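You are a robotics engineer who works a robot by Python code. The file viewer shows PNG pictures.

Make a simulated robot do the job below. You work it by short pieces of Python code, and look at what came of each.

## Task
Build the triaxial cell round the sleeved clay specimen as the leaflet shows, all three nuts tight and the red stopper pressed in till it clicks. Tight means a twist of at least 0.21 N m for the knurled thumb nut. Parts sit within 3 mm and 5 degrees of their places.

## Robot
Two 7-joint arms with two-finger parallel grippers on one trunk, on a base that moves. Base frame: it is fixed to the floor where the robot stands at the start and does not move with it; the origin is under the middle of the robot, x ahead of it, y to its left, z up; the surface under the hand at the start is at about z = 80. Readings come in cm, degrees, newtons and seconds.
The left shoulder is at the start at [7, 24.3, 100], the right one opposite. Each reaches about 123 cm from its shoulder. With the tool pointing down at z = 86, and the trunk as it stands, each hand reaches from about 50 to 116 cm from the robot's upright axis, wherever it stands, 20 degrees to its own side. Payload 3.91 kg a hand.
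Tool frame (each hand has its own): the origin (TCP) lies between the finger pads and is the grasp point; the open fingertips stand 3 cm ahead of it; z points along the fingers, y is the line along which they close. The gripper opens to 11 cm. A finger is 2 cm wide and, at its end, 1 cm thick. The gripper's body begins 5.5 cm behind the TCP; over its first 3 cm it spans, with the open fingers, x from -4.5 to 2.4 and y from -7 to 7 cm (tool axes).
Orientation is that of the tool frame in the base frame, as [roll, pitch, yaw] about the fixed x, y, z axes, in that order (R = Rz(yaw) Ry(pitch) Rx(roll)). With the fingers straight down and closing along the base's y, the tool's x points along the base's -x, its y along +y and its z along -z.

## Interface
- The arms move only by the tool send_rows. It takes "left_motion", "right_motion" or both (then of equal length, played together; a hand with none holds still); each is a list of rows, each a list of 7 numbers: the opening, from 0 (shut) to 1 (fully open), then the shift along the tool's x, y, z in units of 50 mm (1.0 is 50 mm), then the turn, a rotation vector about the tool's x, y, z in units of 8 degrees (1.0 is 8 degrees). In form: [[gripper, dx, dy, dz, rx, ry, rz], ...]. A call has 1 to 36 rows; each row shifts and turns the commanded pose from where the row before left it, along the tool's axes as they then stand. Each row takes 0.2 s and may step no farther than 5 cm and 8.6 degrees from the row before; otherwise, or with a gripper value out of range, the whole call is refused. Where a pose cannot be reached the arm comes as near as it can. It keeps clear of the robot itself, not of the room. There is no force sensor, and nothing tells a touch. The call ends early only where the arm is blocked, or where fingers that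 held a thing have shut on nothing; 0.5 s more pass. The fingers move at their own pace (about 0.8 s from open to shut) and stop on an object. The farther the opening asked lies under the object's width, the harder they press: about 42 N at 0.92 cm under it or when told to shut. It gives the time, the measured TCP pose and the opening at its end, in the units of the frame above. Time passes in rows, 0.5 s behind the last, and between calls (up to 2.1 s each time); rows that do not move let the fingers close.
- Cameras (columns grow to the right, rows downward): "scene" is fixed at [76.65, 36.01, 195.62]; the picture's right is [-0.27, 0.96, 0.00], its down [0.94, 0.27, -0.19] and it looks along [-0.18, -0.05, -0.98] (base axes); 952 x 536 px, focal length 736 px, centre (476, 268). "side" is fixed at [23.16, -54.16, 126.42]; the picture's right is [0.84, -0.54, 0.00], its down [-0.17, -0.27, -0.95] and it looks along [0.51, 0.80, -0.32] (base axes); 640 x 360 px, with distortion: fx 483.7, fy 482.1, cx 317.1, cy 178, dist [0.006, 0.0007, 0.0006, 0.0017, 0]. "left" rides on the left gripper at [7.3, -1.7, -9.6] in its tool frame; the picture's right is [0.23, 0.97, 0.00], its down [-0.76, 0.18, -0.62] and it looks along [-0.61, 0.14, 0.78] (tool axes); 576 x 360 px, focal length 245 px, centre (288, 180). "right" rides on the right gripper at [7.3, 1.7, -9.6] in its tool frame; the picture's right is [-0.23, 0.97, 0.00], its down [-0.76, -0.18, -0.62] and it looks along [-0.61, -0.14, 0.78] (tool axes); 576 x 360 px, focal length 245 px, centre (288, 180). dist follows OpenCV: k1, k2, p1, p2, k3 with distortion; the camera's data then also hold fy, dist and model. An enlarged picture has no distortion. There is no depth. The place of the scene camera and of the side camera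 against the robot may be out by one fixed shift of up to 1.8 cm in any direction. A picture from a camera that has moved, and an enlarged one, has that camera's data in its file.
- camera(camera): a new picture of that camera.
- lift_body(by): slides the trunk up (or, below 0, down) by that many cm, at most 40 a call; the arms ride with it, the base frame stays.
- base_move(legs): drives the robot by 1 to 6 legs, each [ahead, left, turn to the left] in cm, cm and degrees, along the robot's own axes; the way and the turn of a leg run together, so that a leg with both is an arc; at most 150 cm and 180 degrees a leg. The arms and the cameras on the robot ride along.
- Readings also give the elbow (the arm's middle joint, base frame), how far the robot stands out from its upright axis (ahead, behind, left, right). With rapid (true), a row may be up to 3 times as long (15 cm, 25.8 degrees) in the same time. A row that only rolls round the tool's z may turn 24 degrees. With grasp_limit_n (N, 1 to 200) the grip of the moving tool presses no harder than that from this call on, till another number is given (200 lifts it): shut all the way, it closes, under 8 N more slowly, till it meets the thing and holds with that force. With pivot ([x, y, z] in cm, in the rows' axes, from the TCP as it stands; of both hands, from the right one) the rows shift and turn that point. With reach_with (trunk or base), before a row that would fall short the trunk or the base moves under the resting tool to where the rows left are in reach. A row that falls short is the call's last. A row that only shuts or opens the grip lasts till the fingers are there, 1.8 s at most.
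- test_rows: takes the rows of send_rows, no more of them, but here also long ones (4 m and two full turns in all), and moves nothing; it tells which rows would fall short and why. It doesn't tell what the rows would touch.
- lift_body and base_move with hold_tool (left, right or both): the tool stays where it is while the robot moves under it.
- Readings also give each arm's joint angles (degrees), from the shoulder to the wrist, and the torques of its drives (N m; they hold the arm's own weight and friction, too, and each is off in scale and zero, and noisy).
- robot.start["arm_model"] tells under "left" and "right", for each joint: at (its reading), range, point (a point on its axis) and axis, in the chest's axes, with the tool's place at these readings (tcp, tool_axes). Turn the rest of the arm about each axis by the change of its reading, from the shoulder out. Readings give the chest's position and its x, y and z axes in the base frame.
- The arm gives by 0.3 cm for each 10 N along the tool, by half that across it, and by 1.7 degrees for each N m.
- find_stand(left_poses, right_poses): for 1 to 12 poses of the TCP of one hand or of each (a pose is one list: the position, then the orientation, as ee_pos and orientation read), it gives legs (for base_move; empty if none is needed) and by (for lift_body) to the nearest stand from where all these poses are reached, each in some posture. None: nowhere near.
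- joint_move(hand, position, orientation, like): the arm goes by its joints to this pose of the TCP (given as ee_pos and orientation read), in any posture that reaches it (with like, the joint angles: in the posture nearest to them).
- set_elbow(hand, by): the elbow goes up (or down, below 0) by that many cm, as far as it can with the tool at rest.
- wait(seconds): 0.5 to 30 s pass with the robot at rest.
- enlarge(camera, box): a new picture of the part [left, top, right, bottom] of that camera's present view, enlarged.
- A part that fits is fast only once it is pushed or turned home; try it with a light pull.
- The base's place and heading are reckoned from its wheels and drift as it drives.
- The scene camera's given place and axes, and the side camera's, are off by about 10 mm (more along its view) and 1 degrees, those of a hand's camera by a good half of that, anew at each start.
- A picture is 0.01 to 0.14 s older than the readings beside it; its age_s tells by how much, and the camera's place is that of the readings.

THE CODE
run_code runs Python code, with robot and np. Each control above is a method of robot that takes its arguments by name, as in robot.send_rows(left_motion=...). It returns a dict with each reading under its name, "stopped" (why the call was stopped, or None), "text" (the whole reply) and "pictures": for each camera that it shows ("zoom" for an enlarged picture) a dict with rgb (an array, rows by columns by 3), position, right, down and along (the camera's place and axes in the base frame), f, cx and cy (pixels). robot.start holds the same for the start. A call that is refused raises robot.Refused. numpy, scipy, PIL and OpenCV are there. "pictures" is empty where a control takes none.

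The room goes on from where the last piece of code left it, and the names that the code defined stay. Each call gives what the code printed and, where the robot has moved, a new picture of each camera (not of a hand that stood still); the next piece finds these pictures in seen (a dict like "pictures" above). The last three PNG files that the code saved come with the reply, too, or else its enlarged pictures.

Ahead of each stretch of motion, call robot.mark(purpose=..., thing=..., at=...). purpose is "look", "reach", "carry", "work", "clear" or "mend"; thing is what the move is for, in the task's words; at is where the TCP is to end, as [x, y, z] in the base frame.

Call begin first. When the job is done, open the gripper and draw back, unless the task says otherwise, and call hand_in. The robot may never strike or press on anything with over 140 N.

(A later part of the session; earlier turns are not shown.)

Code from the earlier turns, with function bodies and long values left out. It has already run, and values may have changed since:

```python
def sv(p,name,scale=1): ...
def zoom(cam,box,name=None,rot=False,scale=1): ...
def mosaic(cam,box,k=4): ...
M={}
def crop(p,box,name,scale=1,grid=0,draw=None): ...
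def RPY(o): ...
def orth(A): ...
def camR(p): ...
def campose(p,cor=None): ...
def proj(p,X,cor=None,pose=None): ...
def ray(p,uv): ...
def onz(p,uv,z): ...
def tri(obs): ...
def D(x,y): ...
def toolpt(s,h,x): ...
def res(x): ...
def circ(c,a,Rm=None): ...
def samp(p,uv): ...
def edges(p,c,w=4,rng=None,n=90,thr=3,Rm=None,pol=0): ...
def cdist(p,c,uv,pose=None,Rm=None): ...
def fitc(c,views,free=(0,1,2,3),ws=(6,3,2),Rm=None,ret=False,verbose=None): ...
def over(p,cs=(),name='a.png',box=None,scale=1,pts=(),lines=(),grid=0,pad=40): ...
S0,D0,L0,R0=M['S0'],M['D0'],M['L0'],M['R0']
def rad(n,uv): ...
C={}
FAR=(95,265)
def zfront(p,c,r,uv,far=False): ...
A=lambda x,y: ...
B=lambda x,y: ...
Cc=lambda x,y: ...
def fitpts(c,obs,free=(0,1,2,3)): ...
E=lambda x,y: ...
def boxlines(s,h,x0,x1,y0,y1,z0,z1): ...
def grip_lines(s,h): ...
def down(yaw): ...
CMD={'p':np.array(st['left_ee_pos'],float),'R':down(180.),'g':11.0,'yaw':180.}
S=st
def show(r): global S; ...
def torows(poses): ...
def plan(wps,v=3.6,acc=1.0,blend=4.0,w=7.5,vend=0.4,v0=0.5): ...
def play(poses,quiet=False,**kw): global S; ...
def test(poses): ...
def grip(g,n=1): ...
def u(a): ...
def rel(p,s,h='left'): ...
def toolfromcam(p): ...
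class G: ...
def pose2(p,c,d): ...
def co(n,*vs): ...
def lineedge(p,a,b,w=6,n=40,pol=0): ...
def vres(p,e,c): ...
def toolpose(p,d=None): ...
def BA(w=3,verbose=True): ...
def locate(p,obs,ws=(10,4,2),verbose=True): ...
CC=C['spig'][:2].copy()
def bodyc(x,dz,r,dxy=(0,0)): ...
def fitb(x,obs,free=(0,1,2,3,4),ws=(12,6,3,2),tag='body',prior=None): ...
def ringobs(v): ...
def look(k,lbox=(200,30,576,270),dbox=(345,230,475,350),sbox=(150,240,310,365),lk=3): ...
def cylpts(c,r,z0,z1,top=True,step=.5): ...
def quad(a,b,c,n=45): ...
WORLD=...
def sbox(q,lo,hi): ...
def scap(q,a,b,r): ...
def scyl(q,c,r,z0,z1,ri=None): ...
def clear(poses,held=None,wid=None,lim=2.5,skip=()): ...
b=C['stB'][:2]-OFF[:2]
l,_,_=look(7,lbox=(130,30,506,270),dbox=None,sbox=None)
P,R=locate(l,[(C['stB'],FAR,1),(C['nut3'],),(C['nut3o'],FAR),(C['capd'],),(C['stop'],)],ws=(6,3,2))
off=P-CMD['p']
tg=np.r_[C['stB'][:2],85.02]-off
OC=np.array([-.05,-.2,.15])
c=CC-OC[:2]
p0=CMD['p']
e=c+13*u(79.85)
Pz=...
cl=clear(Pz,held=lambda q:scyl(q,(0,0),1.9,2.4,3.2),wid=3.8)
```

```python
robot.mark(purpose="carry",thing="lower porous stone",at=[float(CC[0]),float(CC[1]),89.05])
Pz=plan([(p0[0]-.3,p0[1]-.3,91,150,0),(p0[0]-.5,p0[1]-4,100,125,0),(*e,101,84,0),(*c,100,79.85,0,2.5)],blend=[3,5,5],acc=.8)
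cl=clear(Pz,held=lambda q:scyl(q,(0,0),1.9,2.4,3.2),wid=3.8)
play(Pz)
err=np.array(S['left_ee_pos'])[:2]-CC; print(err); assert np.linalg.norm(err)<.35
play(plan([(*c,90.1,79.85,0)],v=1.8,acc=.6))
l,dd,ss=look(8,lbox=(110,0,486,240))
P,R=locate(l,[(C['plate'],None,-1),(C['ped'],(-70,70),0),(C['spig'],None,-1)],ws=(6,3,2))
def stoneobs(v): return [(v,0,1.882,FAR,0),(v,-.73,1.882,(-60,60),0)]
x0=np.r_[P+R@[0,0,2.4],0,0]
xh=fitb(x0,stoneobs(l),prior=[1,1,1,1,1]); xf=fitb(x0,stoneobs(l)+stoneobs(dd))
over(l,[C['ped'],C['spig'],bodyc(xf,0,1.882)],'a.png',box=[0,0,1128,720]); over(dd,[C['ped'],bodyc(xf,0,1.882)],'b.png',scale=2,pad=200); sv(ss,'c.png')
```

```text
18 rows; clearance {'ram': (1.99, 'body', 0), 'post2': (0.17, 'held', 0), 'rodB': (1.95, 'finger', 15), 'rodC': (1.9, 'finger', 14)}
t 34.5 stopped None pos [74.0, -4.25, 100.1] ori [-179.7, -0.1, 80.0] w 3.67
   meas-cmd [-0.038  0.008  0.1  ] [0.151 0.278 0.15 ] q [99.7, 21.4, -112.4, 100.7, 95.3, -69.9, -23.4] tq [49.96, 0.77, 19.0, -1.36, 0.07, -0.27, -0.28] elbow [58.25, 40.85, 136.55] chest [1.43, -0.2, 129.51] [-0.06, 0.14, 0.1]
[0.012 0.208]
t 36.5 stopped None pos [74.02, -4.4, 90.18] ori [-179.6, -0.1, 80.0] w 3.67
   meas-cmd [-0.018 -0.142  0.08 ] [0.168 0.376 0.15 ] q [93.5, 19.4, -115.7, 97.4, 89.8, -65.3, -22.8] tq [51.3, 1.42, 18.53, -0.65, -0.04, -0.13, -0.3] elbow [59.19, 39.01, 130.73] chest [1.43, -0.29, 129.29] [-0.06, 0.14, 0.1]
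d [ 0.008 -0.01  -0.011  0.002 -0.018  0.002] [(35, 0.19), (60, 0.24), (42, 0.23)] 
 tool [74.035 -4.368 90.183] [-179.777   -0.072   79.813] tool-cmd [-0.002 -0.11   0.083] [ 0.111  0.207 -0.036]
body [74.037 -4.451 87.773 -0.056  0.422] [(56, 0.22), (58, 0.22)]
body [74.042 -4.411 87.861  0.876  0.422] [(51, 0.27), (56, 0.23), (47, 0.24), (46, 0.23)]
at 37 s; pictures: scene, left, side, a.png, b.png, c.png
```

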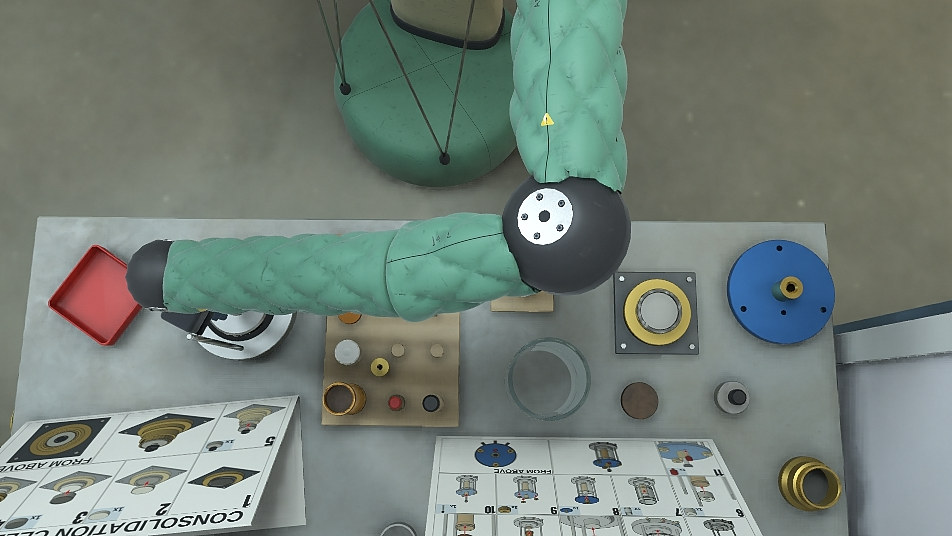

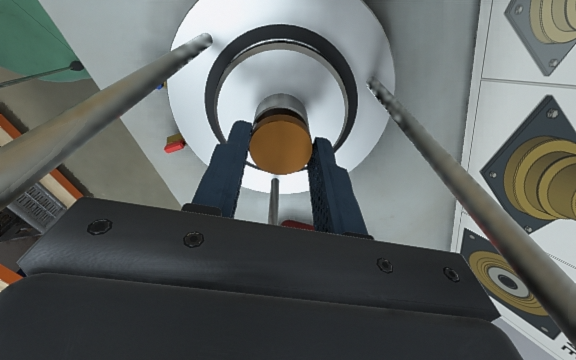

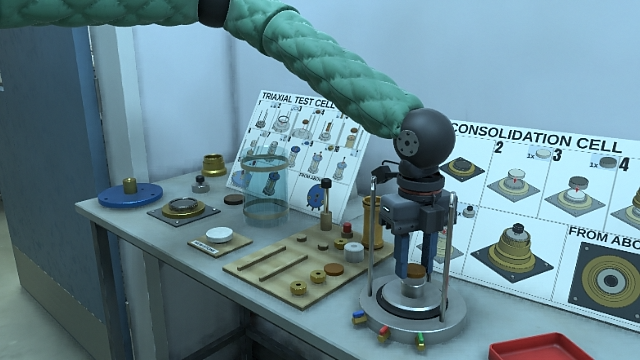

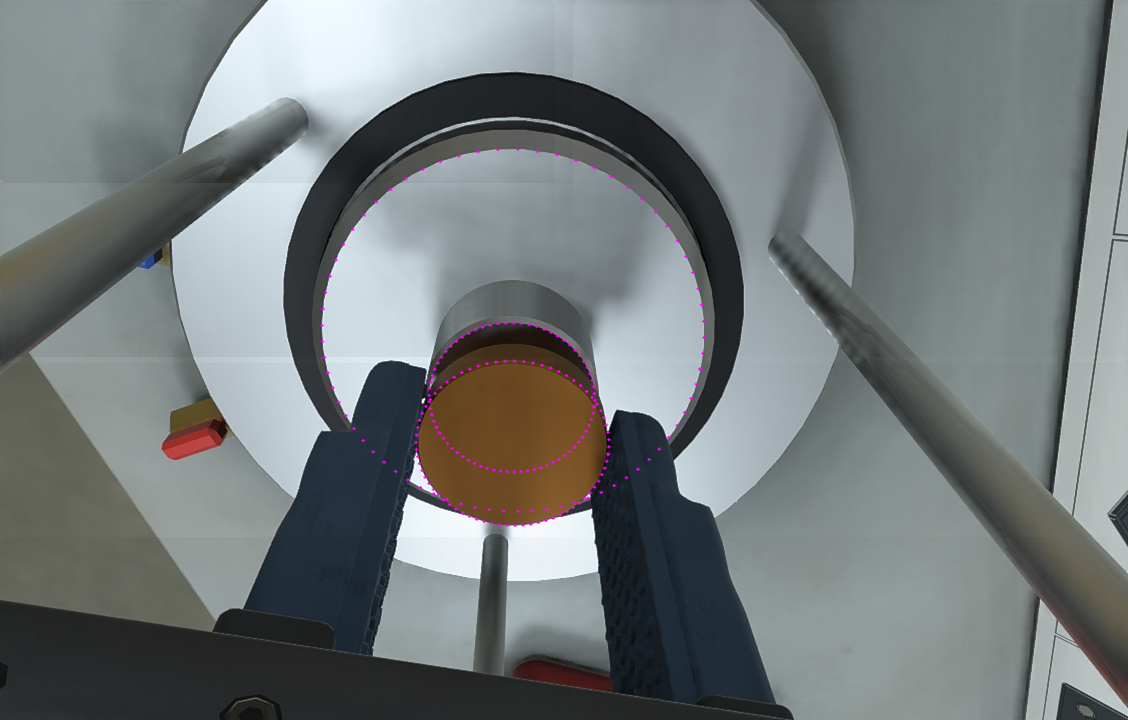

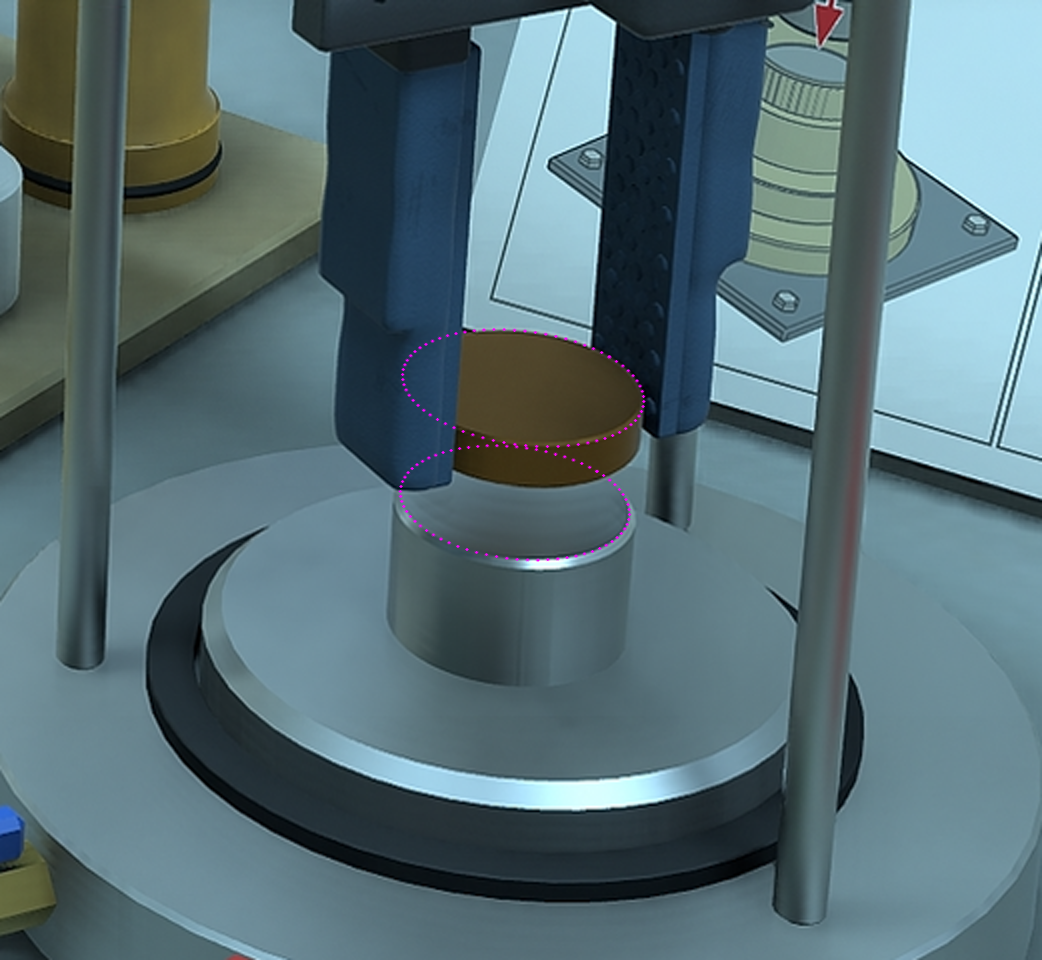

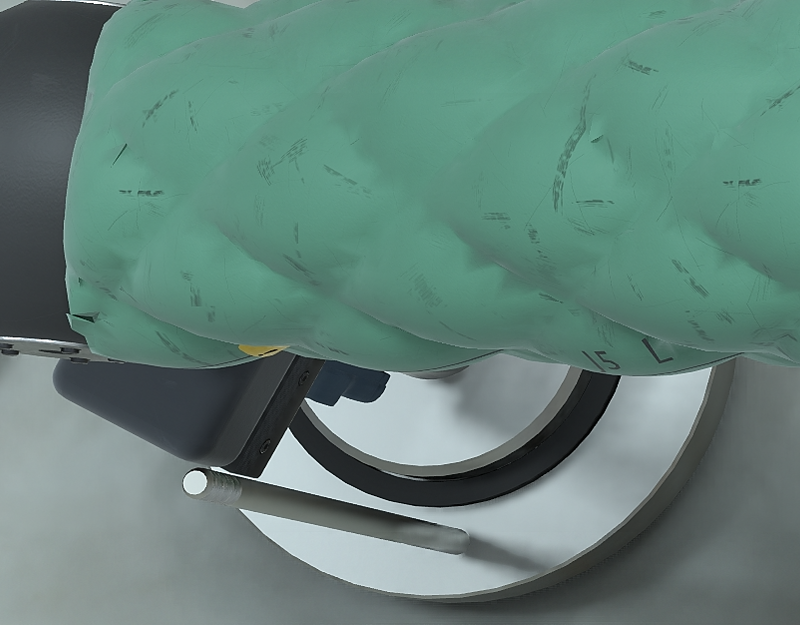

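```python
tg=CMD['p']+np.r_[CC-xf[:2],-1.24]
play(plan([(*tg,79.85,0)],v=.45,vend=.15,v0=.3))
robot.mark(purpose="clear",thing="lower porous stone",at=[float(CC[0]),float(CC[1]),101.])
play(grip(5.0))
l,dd,_=look(9,lbox=(110,0,486,240),sbox=None)
P,R=locate(l,[(C['plate'],None,-1),(C['spig'],None,-1)],ws=(6,3,2))
xf=fitb(np.r_[CC,86.6,0,0],stoneobs(l)+stoneobs(dd),ws=(3,2)); print(CC)
over(l,[bodyc(xf,0,1.882)],'a.png',box=[0,0,1128,720]); over(dd,[bodyc(xf,0,1.882)],'b.png',scale=2,pad=200)
```

```text
t 37.4 stopped None pos [73.77, -4.47, 88.95] ori [-179.8, -0.1, 79.9] w 3.67
   meas-cmd [-0.213 -0.165  0.09 ] [0.134 0.179 0.05 ] q [92.6, 19.2, -115.9, 97.0, 89.0, -64.8, -22.6] tq [50.75, 1.07, 19.2, 0.46, 0.04, -0.11, -0.31] elbow [58.81, 39.05, 129.84] chest [1.44, -0.29, 129.29] [-0.06, 0.14, 0.1]
t 38.0 stopped None pos [73.87, -4.5, 88.9] ori [-179.7, -0.2, 79.9] w 4.98
   meas-cmd [-0.113 -0.195  0.04 ] [0.25  0.26  0.051] q [92.6, 19.3, -115.9, 97.0, 89.0, -64.9, -22.6] tq [49.29, 1.35, 18.23, 0.81, 0.07, -0.35, -0.29] elbow [58.81, 39.05, 129.84] chest [1.42, -0.29, 129.29] [-0.06, 0.14, 0.1]
d [ 0.021 -0.067 -0.174 -0.001 -0.046  0.004] [(37, 0.22), (49, 0.24)] 
 tool [73.902 -4.377 88.966] [-179.718   -0.176   79.738] tool-cmd [-0.081 -0.072  0.106] [ 0.223  0.246 -0.112]
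body [73.929 -4.452 86.602  0.577  0.201] [(60, 0.26), (58, 0.23), (56, 0.25), (44, 0.37)]
[73.988 -4.458]
at 38 s; pictures: scene, left, side, a.png, b.png
```

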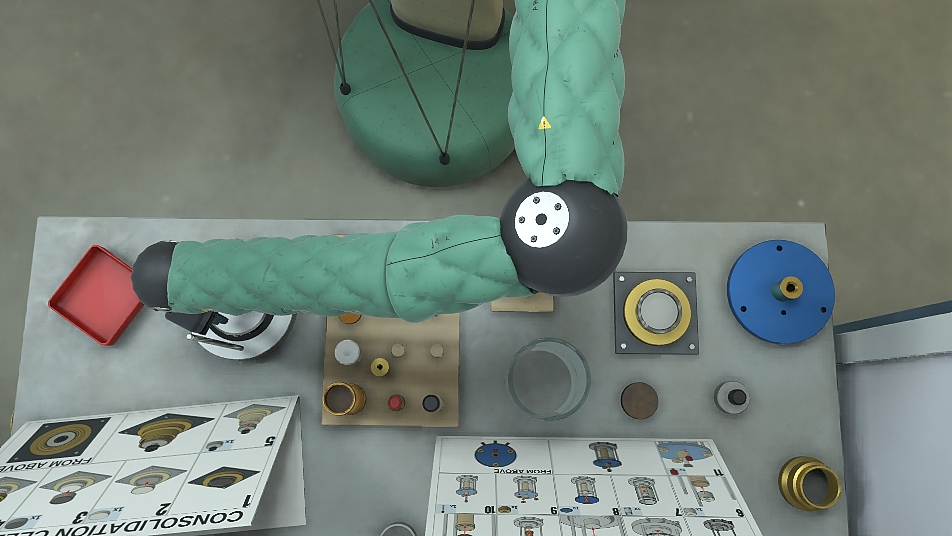

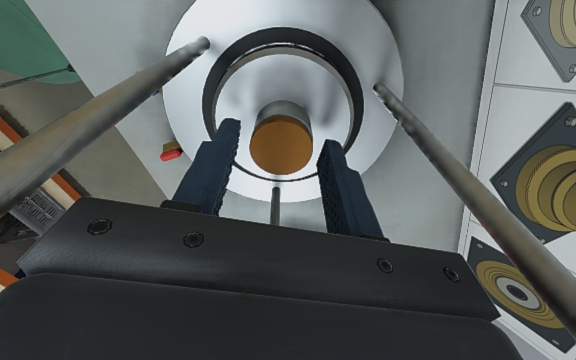

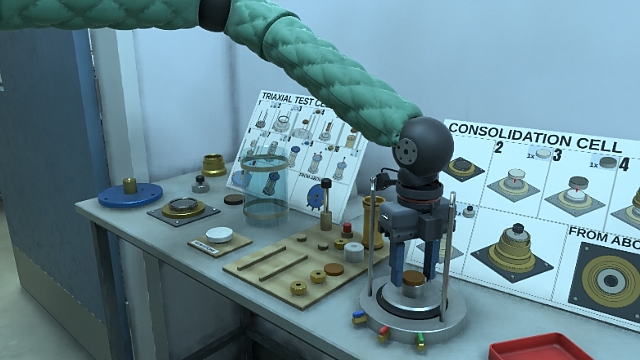

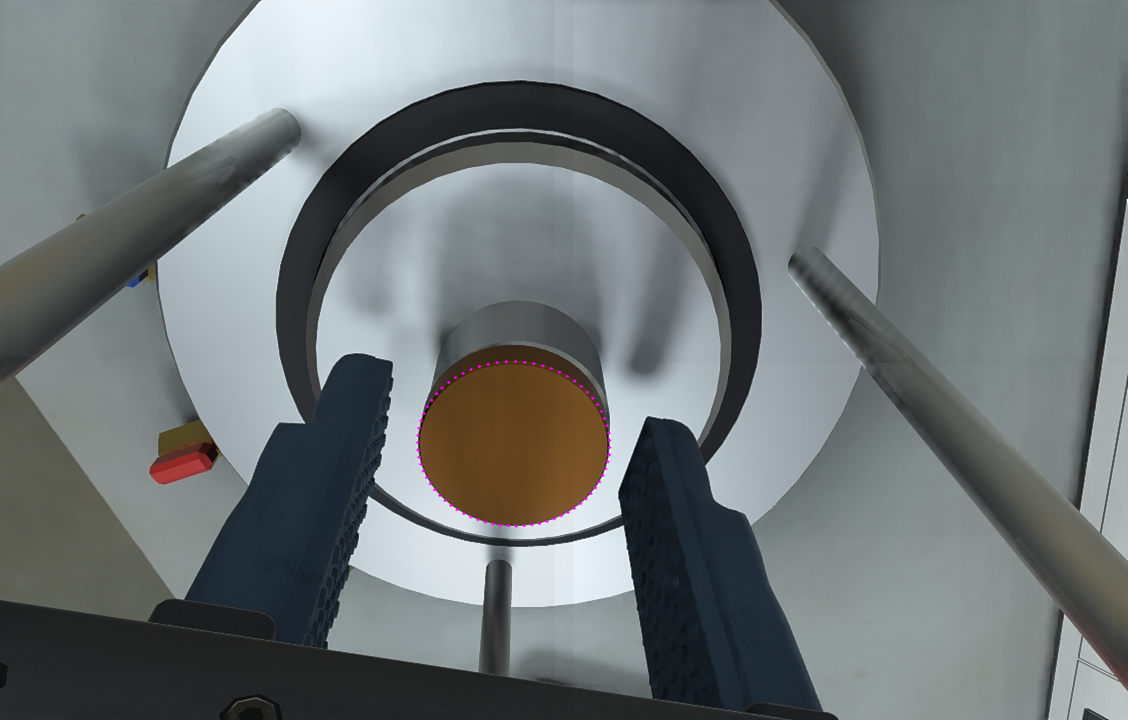

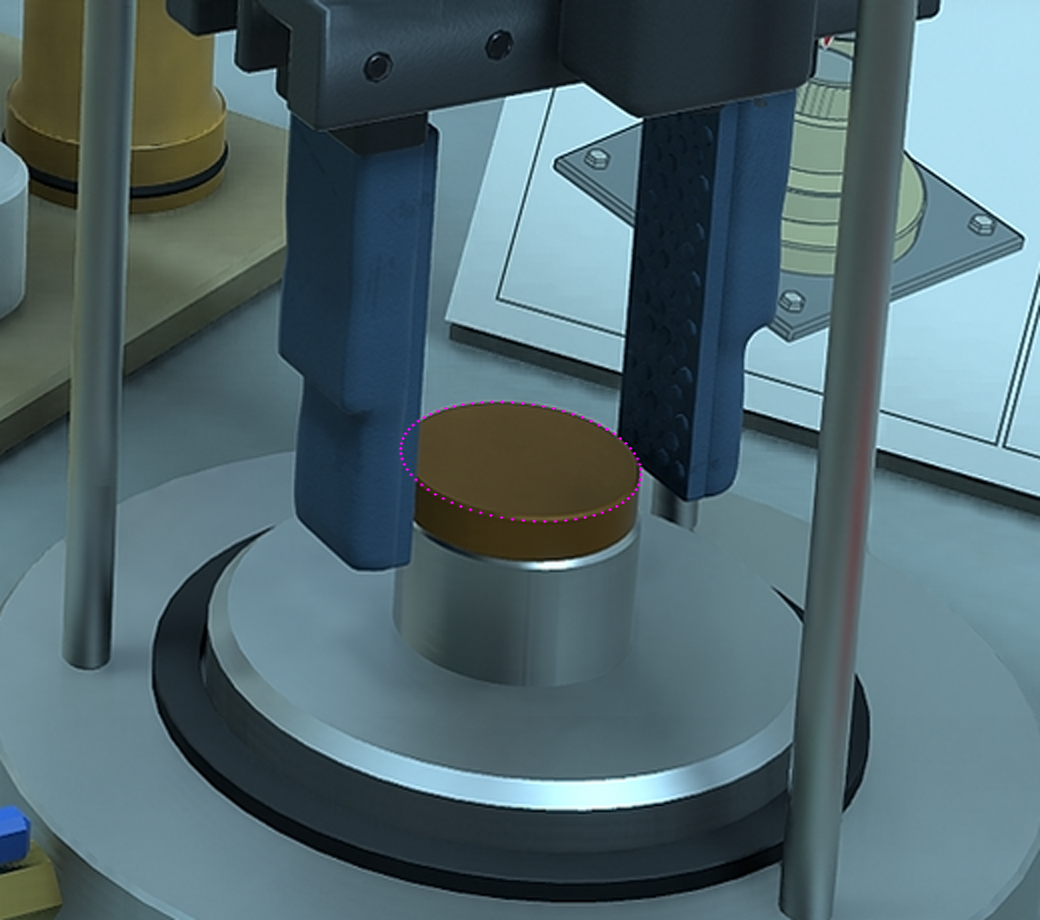

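```python
C['st1']=np.r_[xf[:3],1.882]; WORLD['ped']=cylpts(CC,1.9,83.6,86.62)
TL=(-.15,-.25,0)
p0=CMD['p']; s_=C['speci'][:2]-np.array([-.03,-.1]); e=p0[:2]+10*u(79.85)
Pz=plan([(p0[0],p0[1],96,79.85,5,2,TL),(p0[0],p0[1],101,79.85,5,2.2),(*e,100.5,79.85,5.1),(*s_,99.5,79.85,6.4),(*s_,94.8,79.85,6.4,1.8)],blend=[1,2.5,4,3.5]); cl=clear(Pz)
robot.mark(purpose="reach",thing="sleeved clay specimen",at=[float(C['speci'][0]),float(C['speci'][1]),92.2])
assert min(v[0] for v in cl.values())>.5
play(Pz)
l,dd,_=look(10,lbox=(110,0,486,240),dbox=(330,130,420,260),sbox=None)
P,R=locate(l,[(C['speci'],None,1),(C['capd'],),(C['nut3'],),(C['stop'],),(C['stA'],FAR,1)],ws=(6,3,2))
over(l,[C[k] for k in ('speci','capd','nut3','stop','stA')],'a.png',box=[0,0,1128,720]); sv(dd,'b.png',1.5)
```

```text
15 rows; clearance {'rodA': (2.01, 'box', 1), 'rodB': (0.71, 'body', 4), 'rodC': (0.73, 'body', 4), 'ped': (0.58, 'tip', 0), 'spec': (1.03, 'tip', 14)}
t 42.2 stopped None pos [82.78, 16.46, 94.78] ori [179.7, 0.2, 79.8] w 6.26
   meas-cmd [-0.058 -0.241 -0.02 ] [-0.1  -0.01 -0.05] q [95.9, 35.9, -115.1, 94.1, 92.9, -67.4, -43.5] tq [49.34, -0.29, 18.02, -1.28, 0.12, -0.28, -0.36] elbow [52.55, 53.23, 133.08] chest [1.42, -0.01, 130.05] [-0.06, 0.14, 0.1]
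d [ 0.16   0.065 -0.172  0.006 -0.032  0.027] [(1, 0.94), (41, 0.18), (60, 0.53), (17, 0.14), (60, 0.17)] 
 tool [82.841 16.531 94.864] [179.658   0.278  79.744] tool-cmd [ 0.003 -0.17   0.064] [-0.184 -0.038 -0.106]
at 42 s; pictures: scene, left, side, a.png, b.png
```

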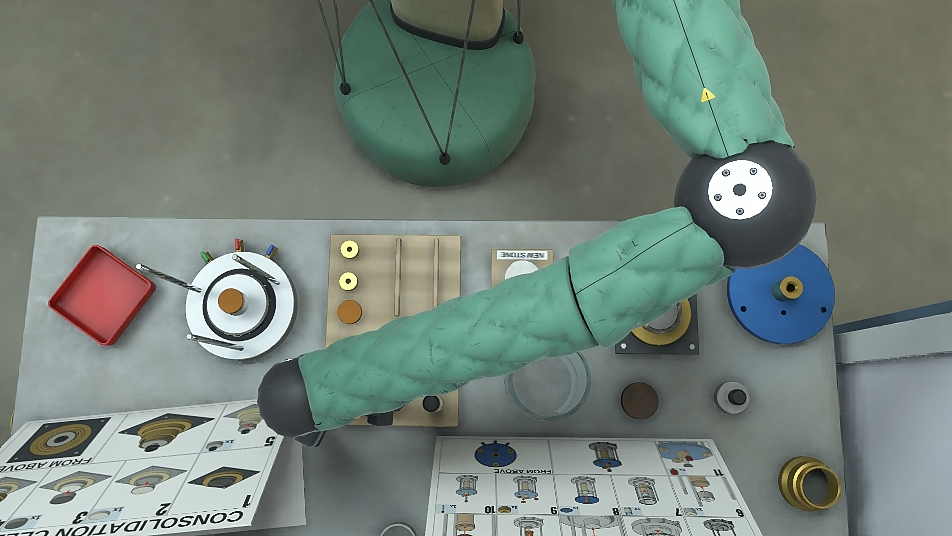

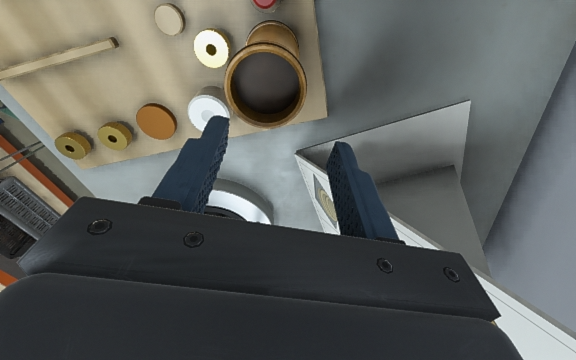

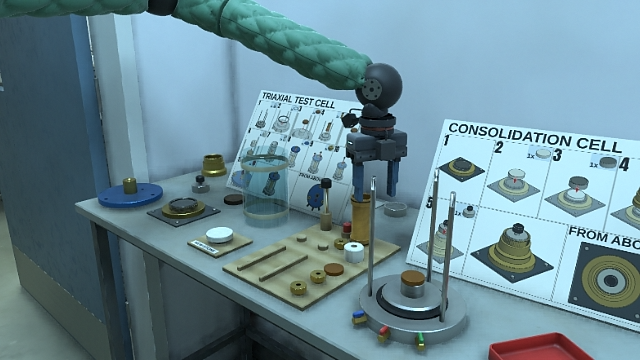

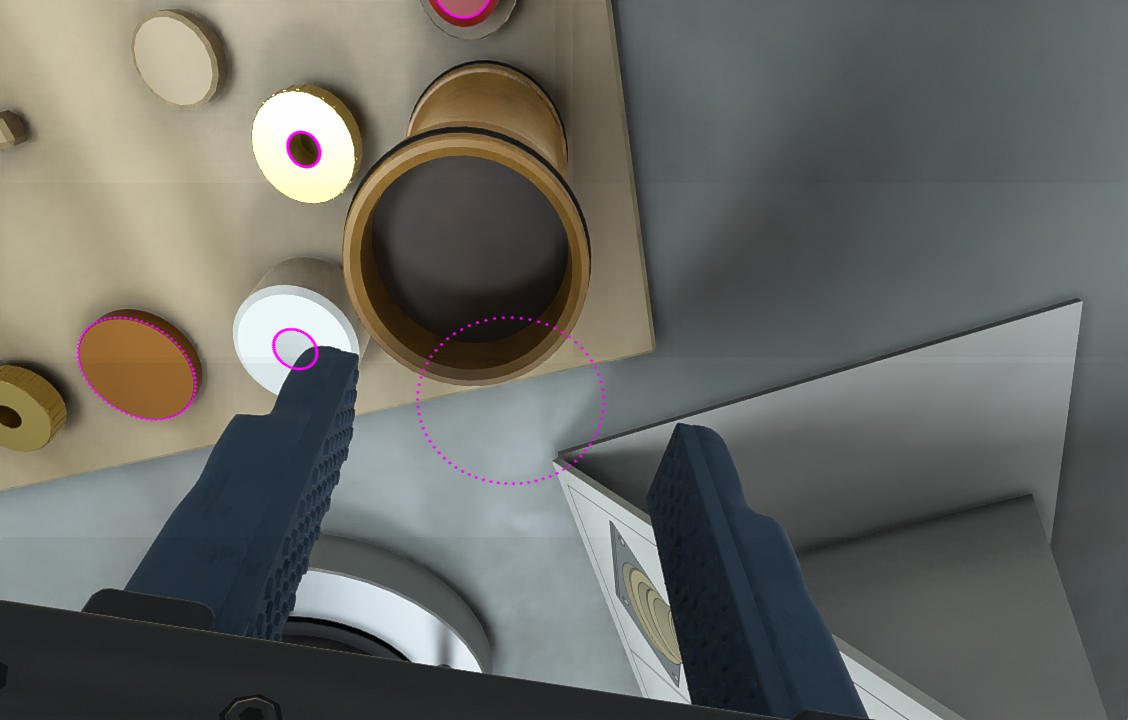

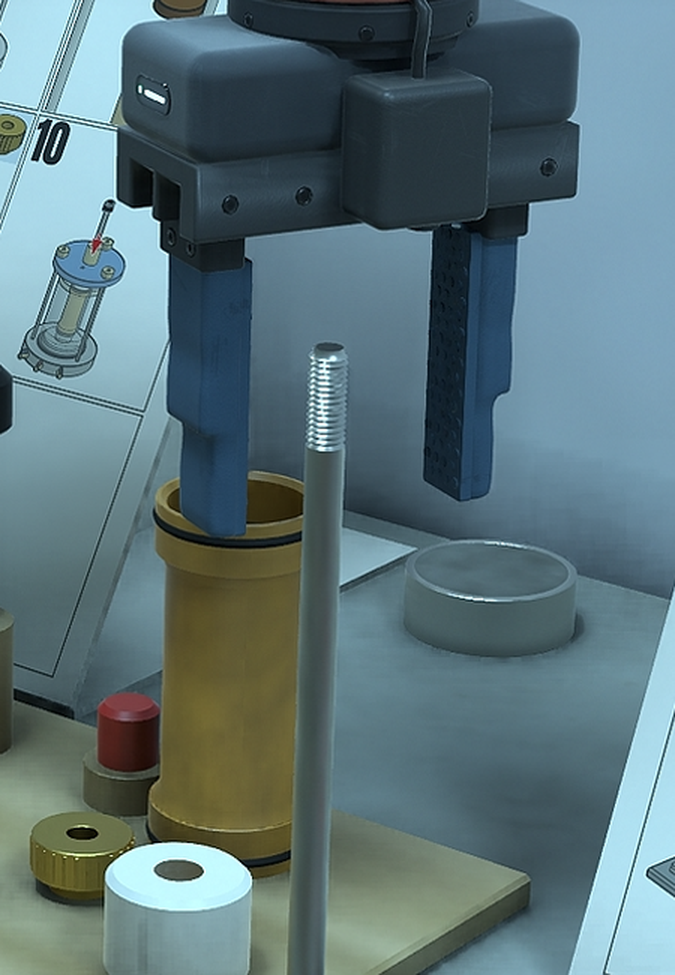

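```python
l2,dd2,ss2=look(11,lbox=(110,0,486,240),dbox=(300,170,420,290),sbox=(150,230,470,430))
l2['d']=l['d']
X=onz(l2,(467,262),91.07); print(X)
cs=fitc([*X,1.95],[(l2,None,1),(dd2,None,1)],verbose='spec now',ws=(8,4,2))
print(fitc(cs,[(l,None,1),(dd,None,1)],verbose='spec before',ws=(8,4,2)), cs-C['speci'])
print('stopper gap',np.linalg.norm(cs[:2]-C['stop'][:2]),'nut3 gap',np.linalg.norm(cs[:2]-C['nut3'][:2]))
over(l2,[cs,np.r_[cs[:2],80.82,2.25],np.r_[cs[:2],91.25,2.25]],'a.png',scale=2,pad=100)
over(dd2,[cs,np.r_[cs[:2],80.82,2.25]]+[C[k] for k in ('capd','nut3','nut1','nut2','stop','stA','ram')],'b.png',scale=2,pad=60)
over(ss2,[C[k] for k in ('plate','st1','rodB','rodC','nut1','nut2','stA','ram')],'c.png',box=[0,0,1600,1000])
```

```text
[81.889 19.567 91.07 ]
spec now [81.913 19.494 91.127  1.991] [(44, 0.65), (30, 0.35)]
spec before [81.906 19.484 91.158  2.01 ] [(58, 0.55), (28, 0.41)]
[81.906 19.484 91.158  2.01 ] [-0.895  2.893  0.055  0.041]
stopper gap 4.015117219909034 nut3 gap 4.9897826350499415
at 42 s; pictures: a.png, b.png, c.png
```

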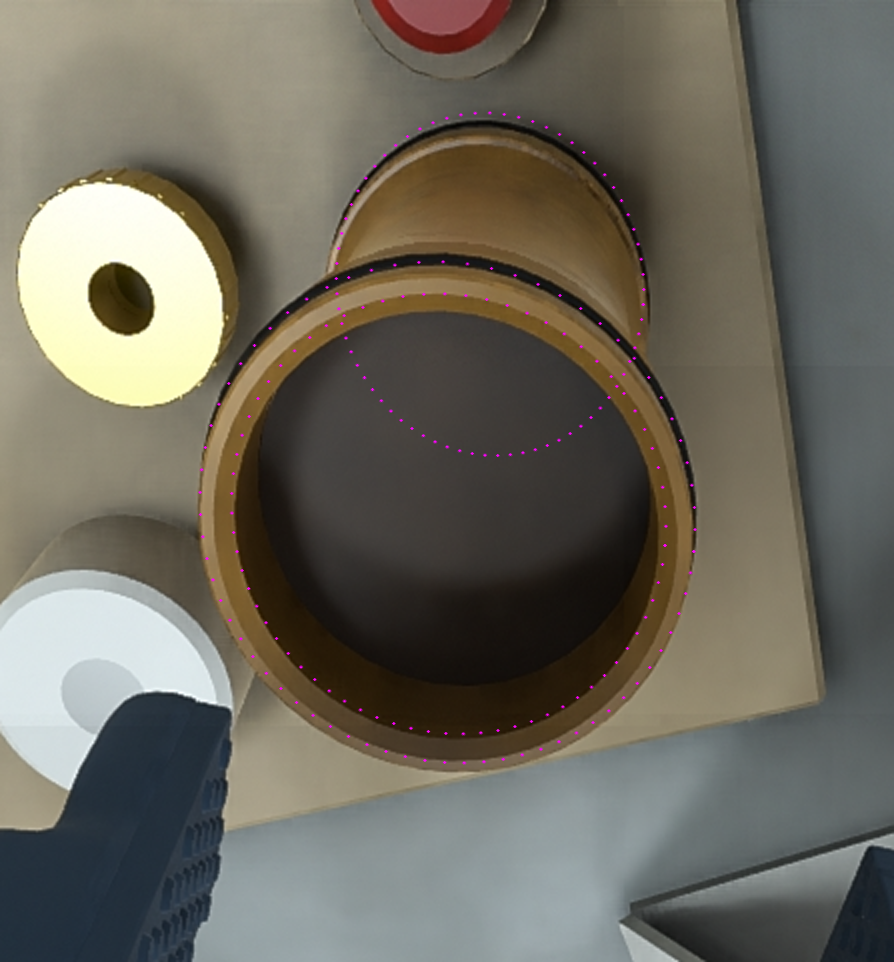

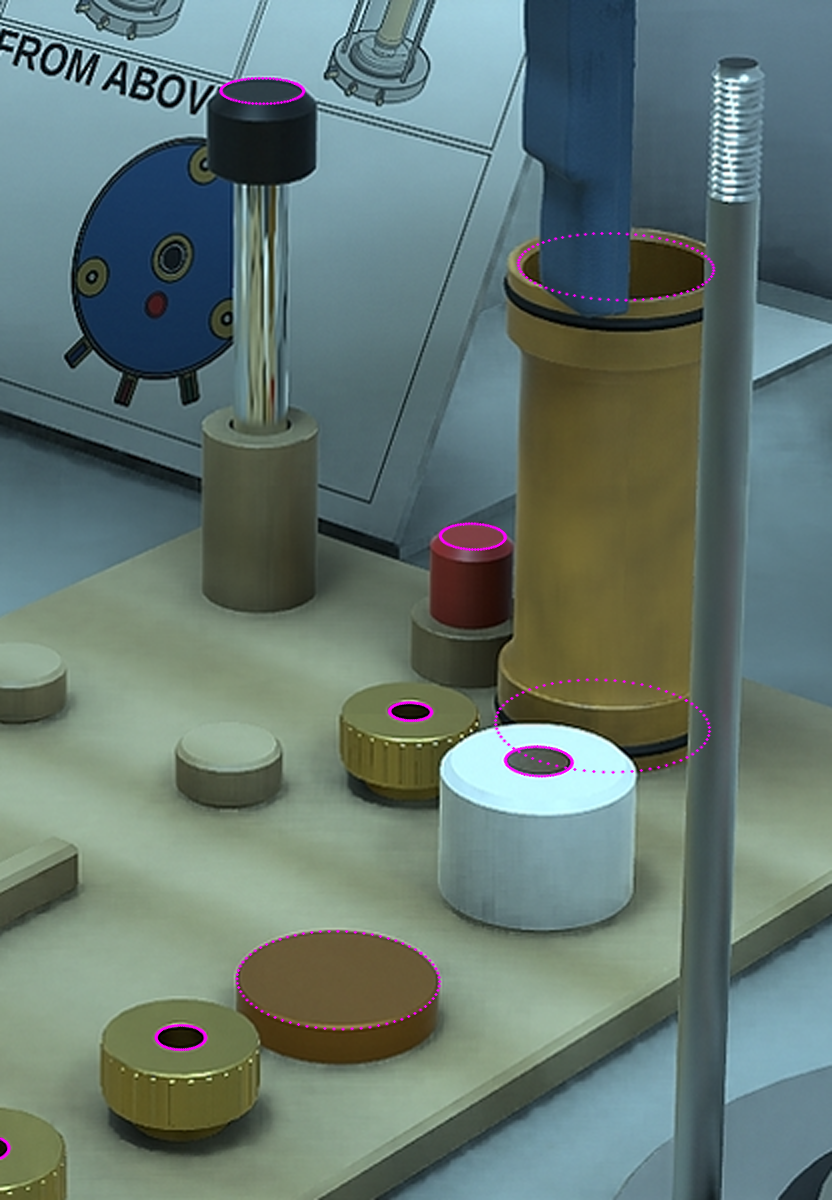

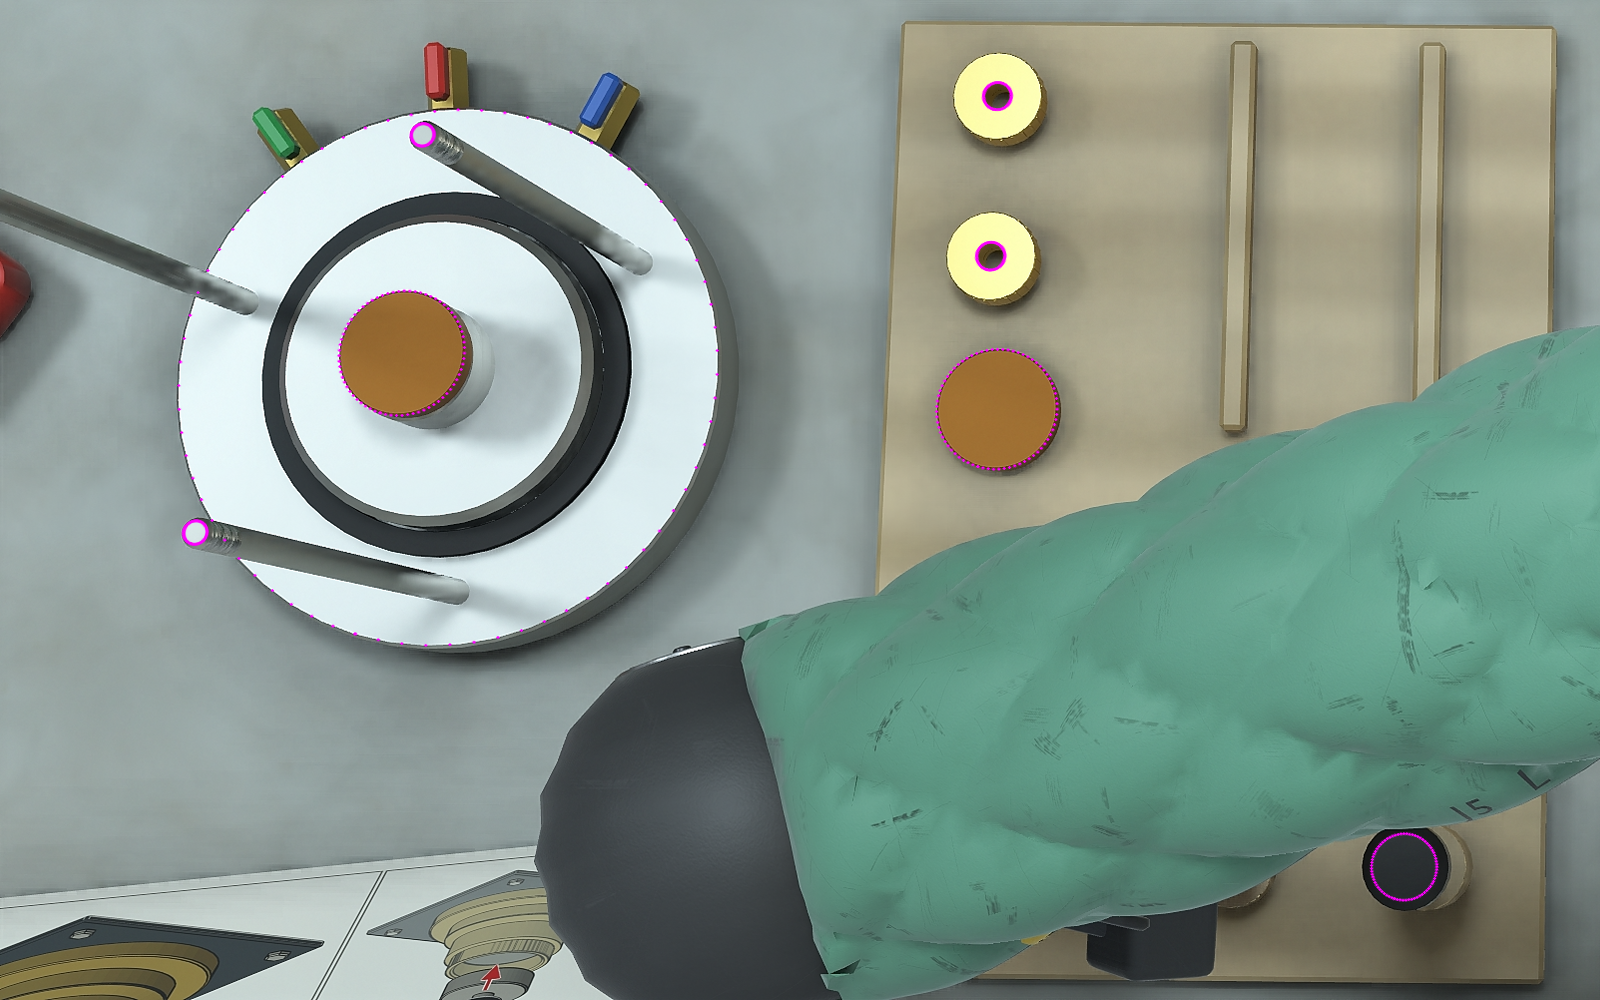

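```python
P,R=locate(l2,[(C['nut3'],),(C['nut3o'],FAR,-1),(C['stop'],),(C['stA'],FAR,1),(C['nut2'],),(C['plate'],None,-1),(np.r_[C['capd'][:2],83.44,1.9],FAR,-1)],ws=(6,3,2))
print(S['left_ee_pos'])
for z,r,rng,pol in ((91.05,1.95,None,1),(91.25,2.15,None,1),(91.25,2.3,FAR,0),(89.83,1.95,(120,240),1)):
    print(fitc([81.92,19.46,z,r],[(l2,rng,pol)],free=(0,1,3),ws=(4,3,2),verbose='l2'))
sp0=C['speci']
for z,r,rng,pol in ((91.05,1.95,None,1),(91.25,2.15,None,1),(91.25,2.3,FAR,0)):
    fitc([*sp0[:2],z,r],[(S0,rng,pol),(L0,rng,pol),(D0,rng,pol)],ws=(2,2,1.5),verbose='old')
over(l2,[],'a.png',box=[320,40,620,400],scale=3); crop(S0,[1280,715,1480,875],'b.png',6); crop(L0,[0,350,300,580],'c.png',4)
```

```text
d [ 0.163  0.054 -0.167  0.036 -0.03   0.03 ] [(60, 0.52), (60, 0.25), (17, 0.24), (60, 0.24), (35, 0.24), (11, 0.27), (33, 0.03)] 
 tool [82.844 16.526 94.865] [179.666   0.248  79.746] tool-cmd [ 0.006 -0.175  0.065] [-0.153 -0.035 -0.103]
[82.78, 16.46, 94.78]
l2 [81.891 19.37  91.05   1.962] [(90, 0.23)]
[81.891 19.37  91.05   1.962]
l2 [81.895 19.383 91.25   2.12 ] [(90, 0.24)]
[81.895 19.383 91.25   2.12 ]
l2 [81.901 19.382 91.25   2.248] [(90, 0.25)]
[81.901 19.382 91.25   2.248]
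l2 [81.891 19.375 89.83   1.938] [(75, 0.24)]
[81.891 19.375 89.83   1.938]
old [82.808 16.601 91.072  1.951] [(90, 0.22), (90, 0.24), (57, 0.21)]
old [82.805 16.6   91.226  2.115] [(90, 0.25), (68, 0.26), (71, 0.27)]
old [82.799 16.606 91.223  2.246] [(89, 0.48), (84, 0.24), (78, 0.25)]
at 42 s; pictures: a.png, b.png, c.png
```

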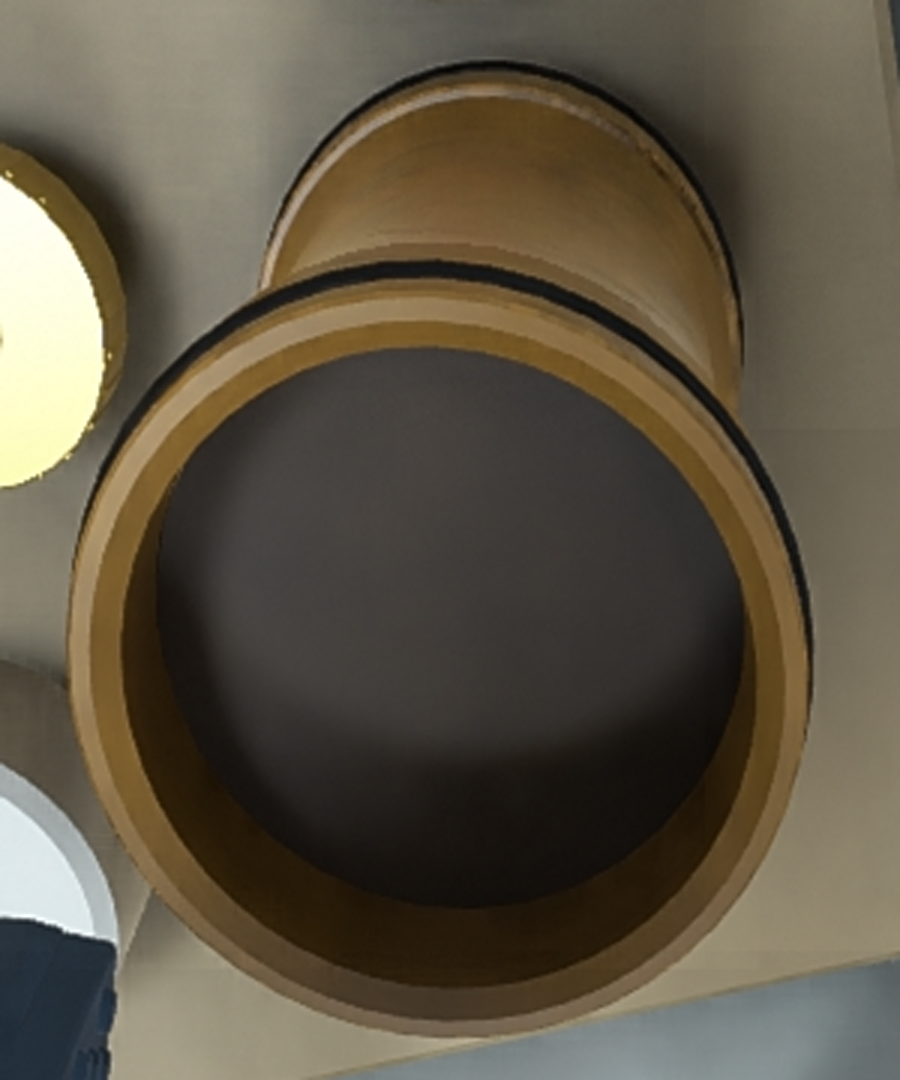

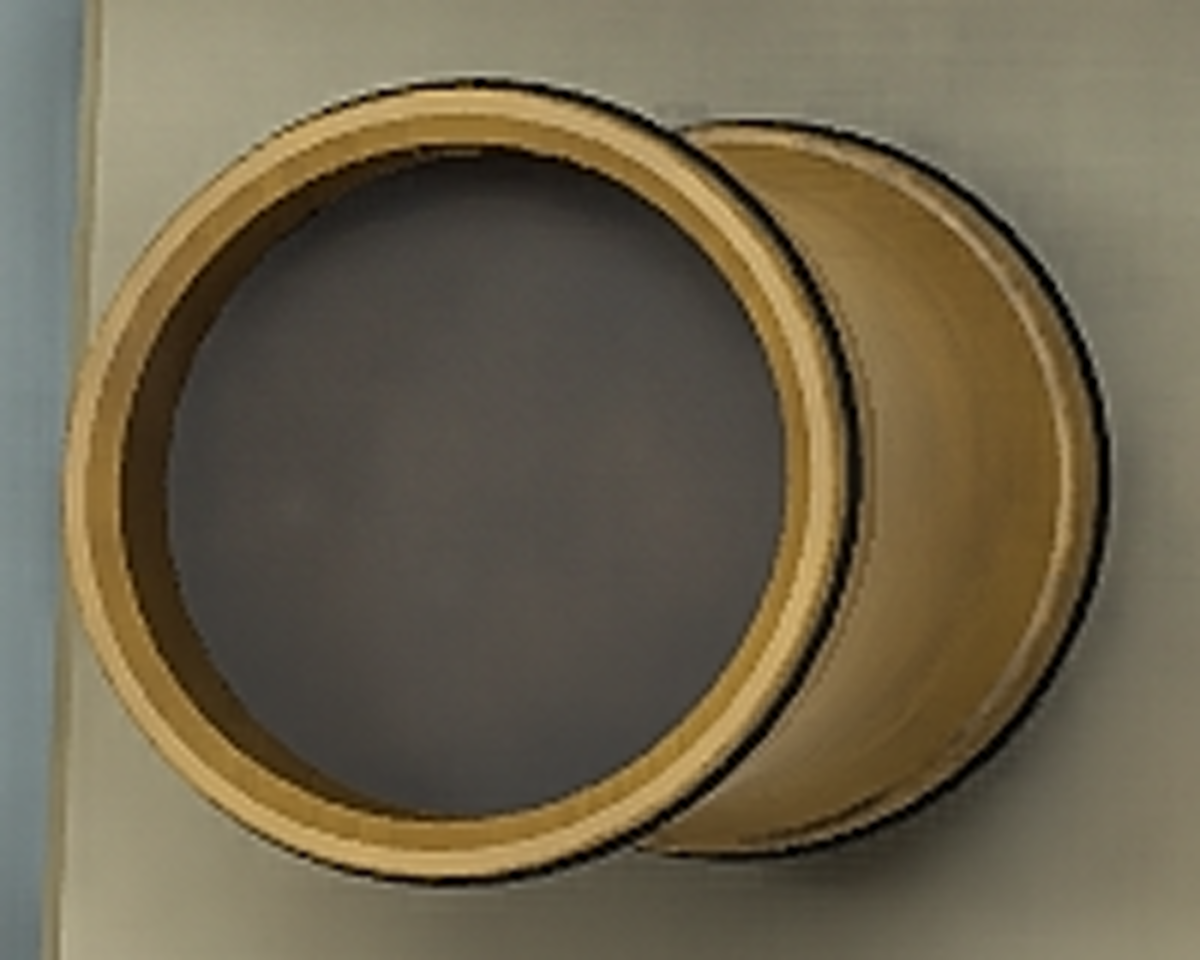

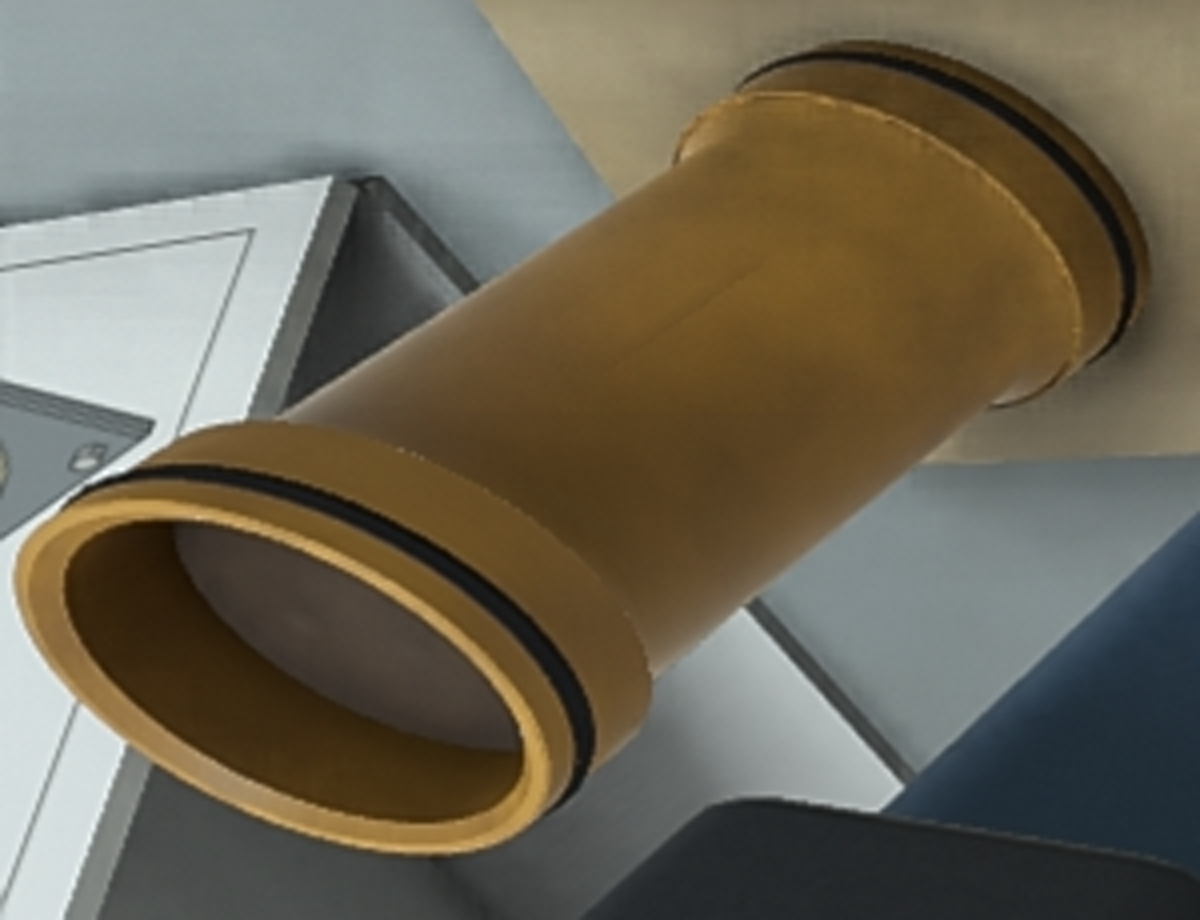

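```python
SP=np.array([81.895,19.38]); WORLD['spec']=cylpts(SP,2.3,80.8,91.25)
off=P-CMD['p']; s_=SP-off[:2]
robot.mark(purpose="reach",thing="sleeved clay specimen",at=[81.9,19.38,92.3])
Pz=plan([(*s_,94.7,79.85,6.4,1.2,(0,-.05,0)),(*s_,92.2,79.85,6.0,1.0)],blend=1.2); clear(Pz); play(Pz)
l,dd,_=look(12,lbox=(110,0,486,240),dbox=(330,170,420,270),sbox=None)
P,R=locate(l,[(C['nut3'],),(C['nut3o'],FAR,-1),(C['stop'],),(C['stA'],FAR,1),(C['nut2'],)],ws=(6,3,2))
def specH(v): return [(v,-.16,1.955,None,1),(v,0,2.118,None,1),(v,0,2.248,FAR,0),(v,-1.4,1.94,(120,240),1)]
x=fitb([*SP,91.225,0,0],specH(l),prior=[1,1,.05,.5,.5],ws=(4,2)); print(R.T@(x[:3]-P))
over(l,[bodyc(x,0,2.248),bodyc(x,-10.4,2.25)],'a.png',box=[0,0,1128,720]); sv(dd,'b.png',2)
```

```text
5 rows; clearance {'spec': (0.51, 'tip', 1)}
t 43.8 stopped None pos [81.71, 19.32, 92.43] ori [179.9, 0.1, 79.8] w 5.97
   meas-cmd [-0.179 -0.235  0.23 ] [-0.116 -0.031 -0.05 ] q [94.7, 38.2, -116.3, 95.0, 91.3, -66.0, -44.4] tq [47.83, -0.57, 18.54, -0.94, 0.09, -0.16, -0.37] elbow [51.49, 55.21, 132.31] chest [1.32, 0.02, 130.12] [-0.06, 0.14, 0.1]
d [ 0.142 -0.089 -0.069 -0.07  -0.016  0.175] [(60, 0.53), (60, 0.24), (60, 0.21), (43, 0.24), (60, 0.22)] 
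 tool [81.851 19.462 92.38 ] [179.972   0.062  79.769] tool-cmd [-0.037 -0.093  0.18 ] [-0.066  0.033 -0.081]
body [81.905 19.377 91.227  0.061  0.056] [(60, 0.17), (60, 0.16), (59, 0.32), (29, 0.05)]
[-0.073  0.067  1.154]
at 44 s; pictures: scene, left, side, a.png, b.png
```

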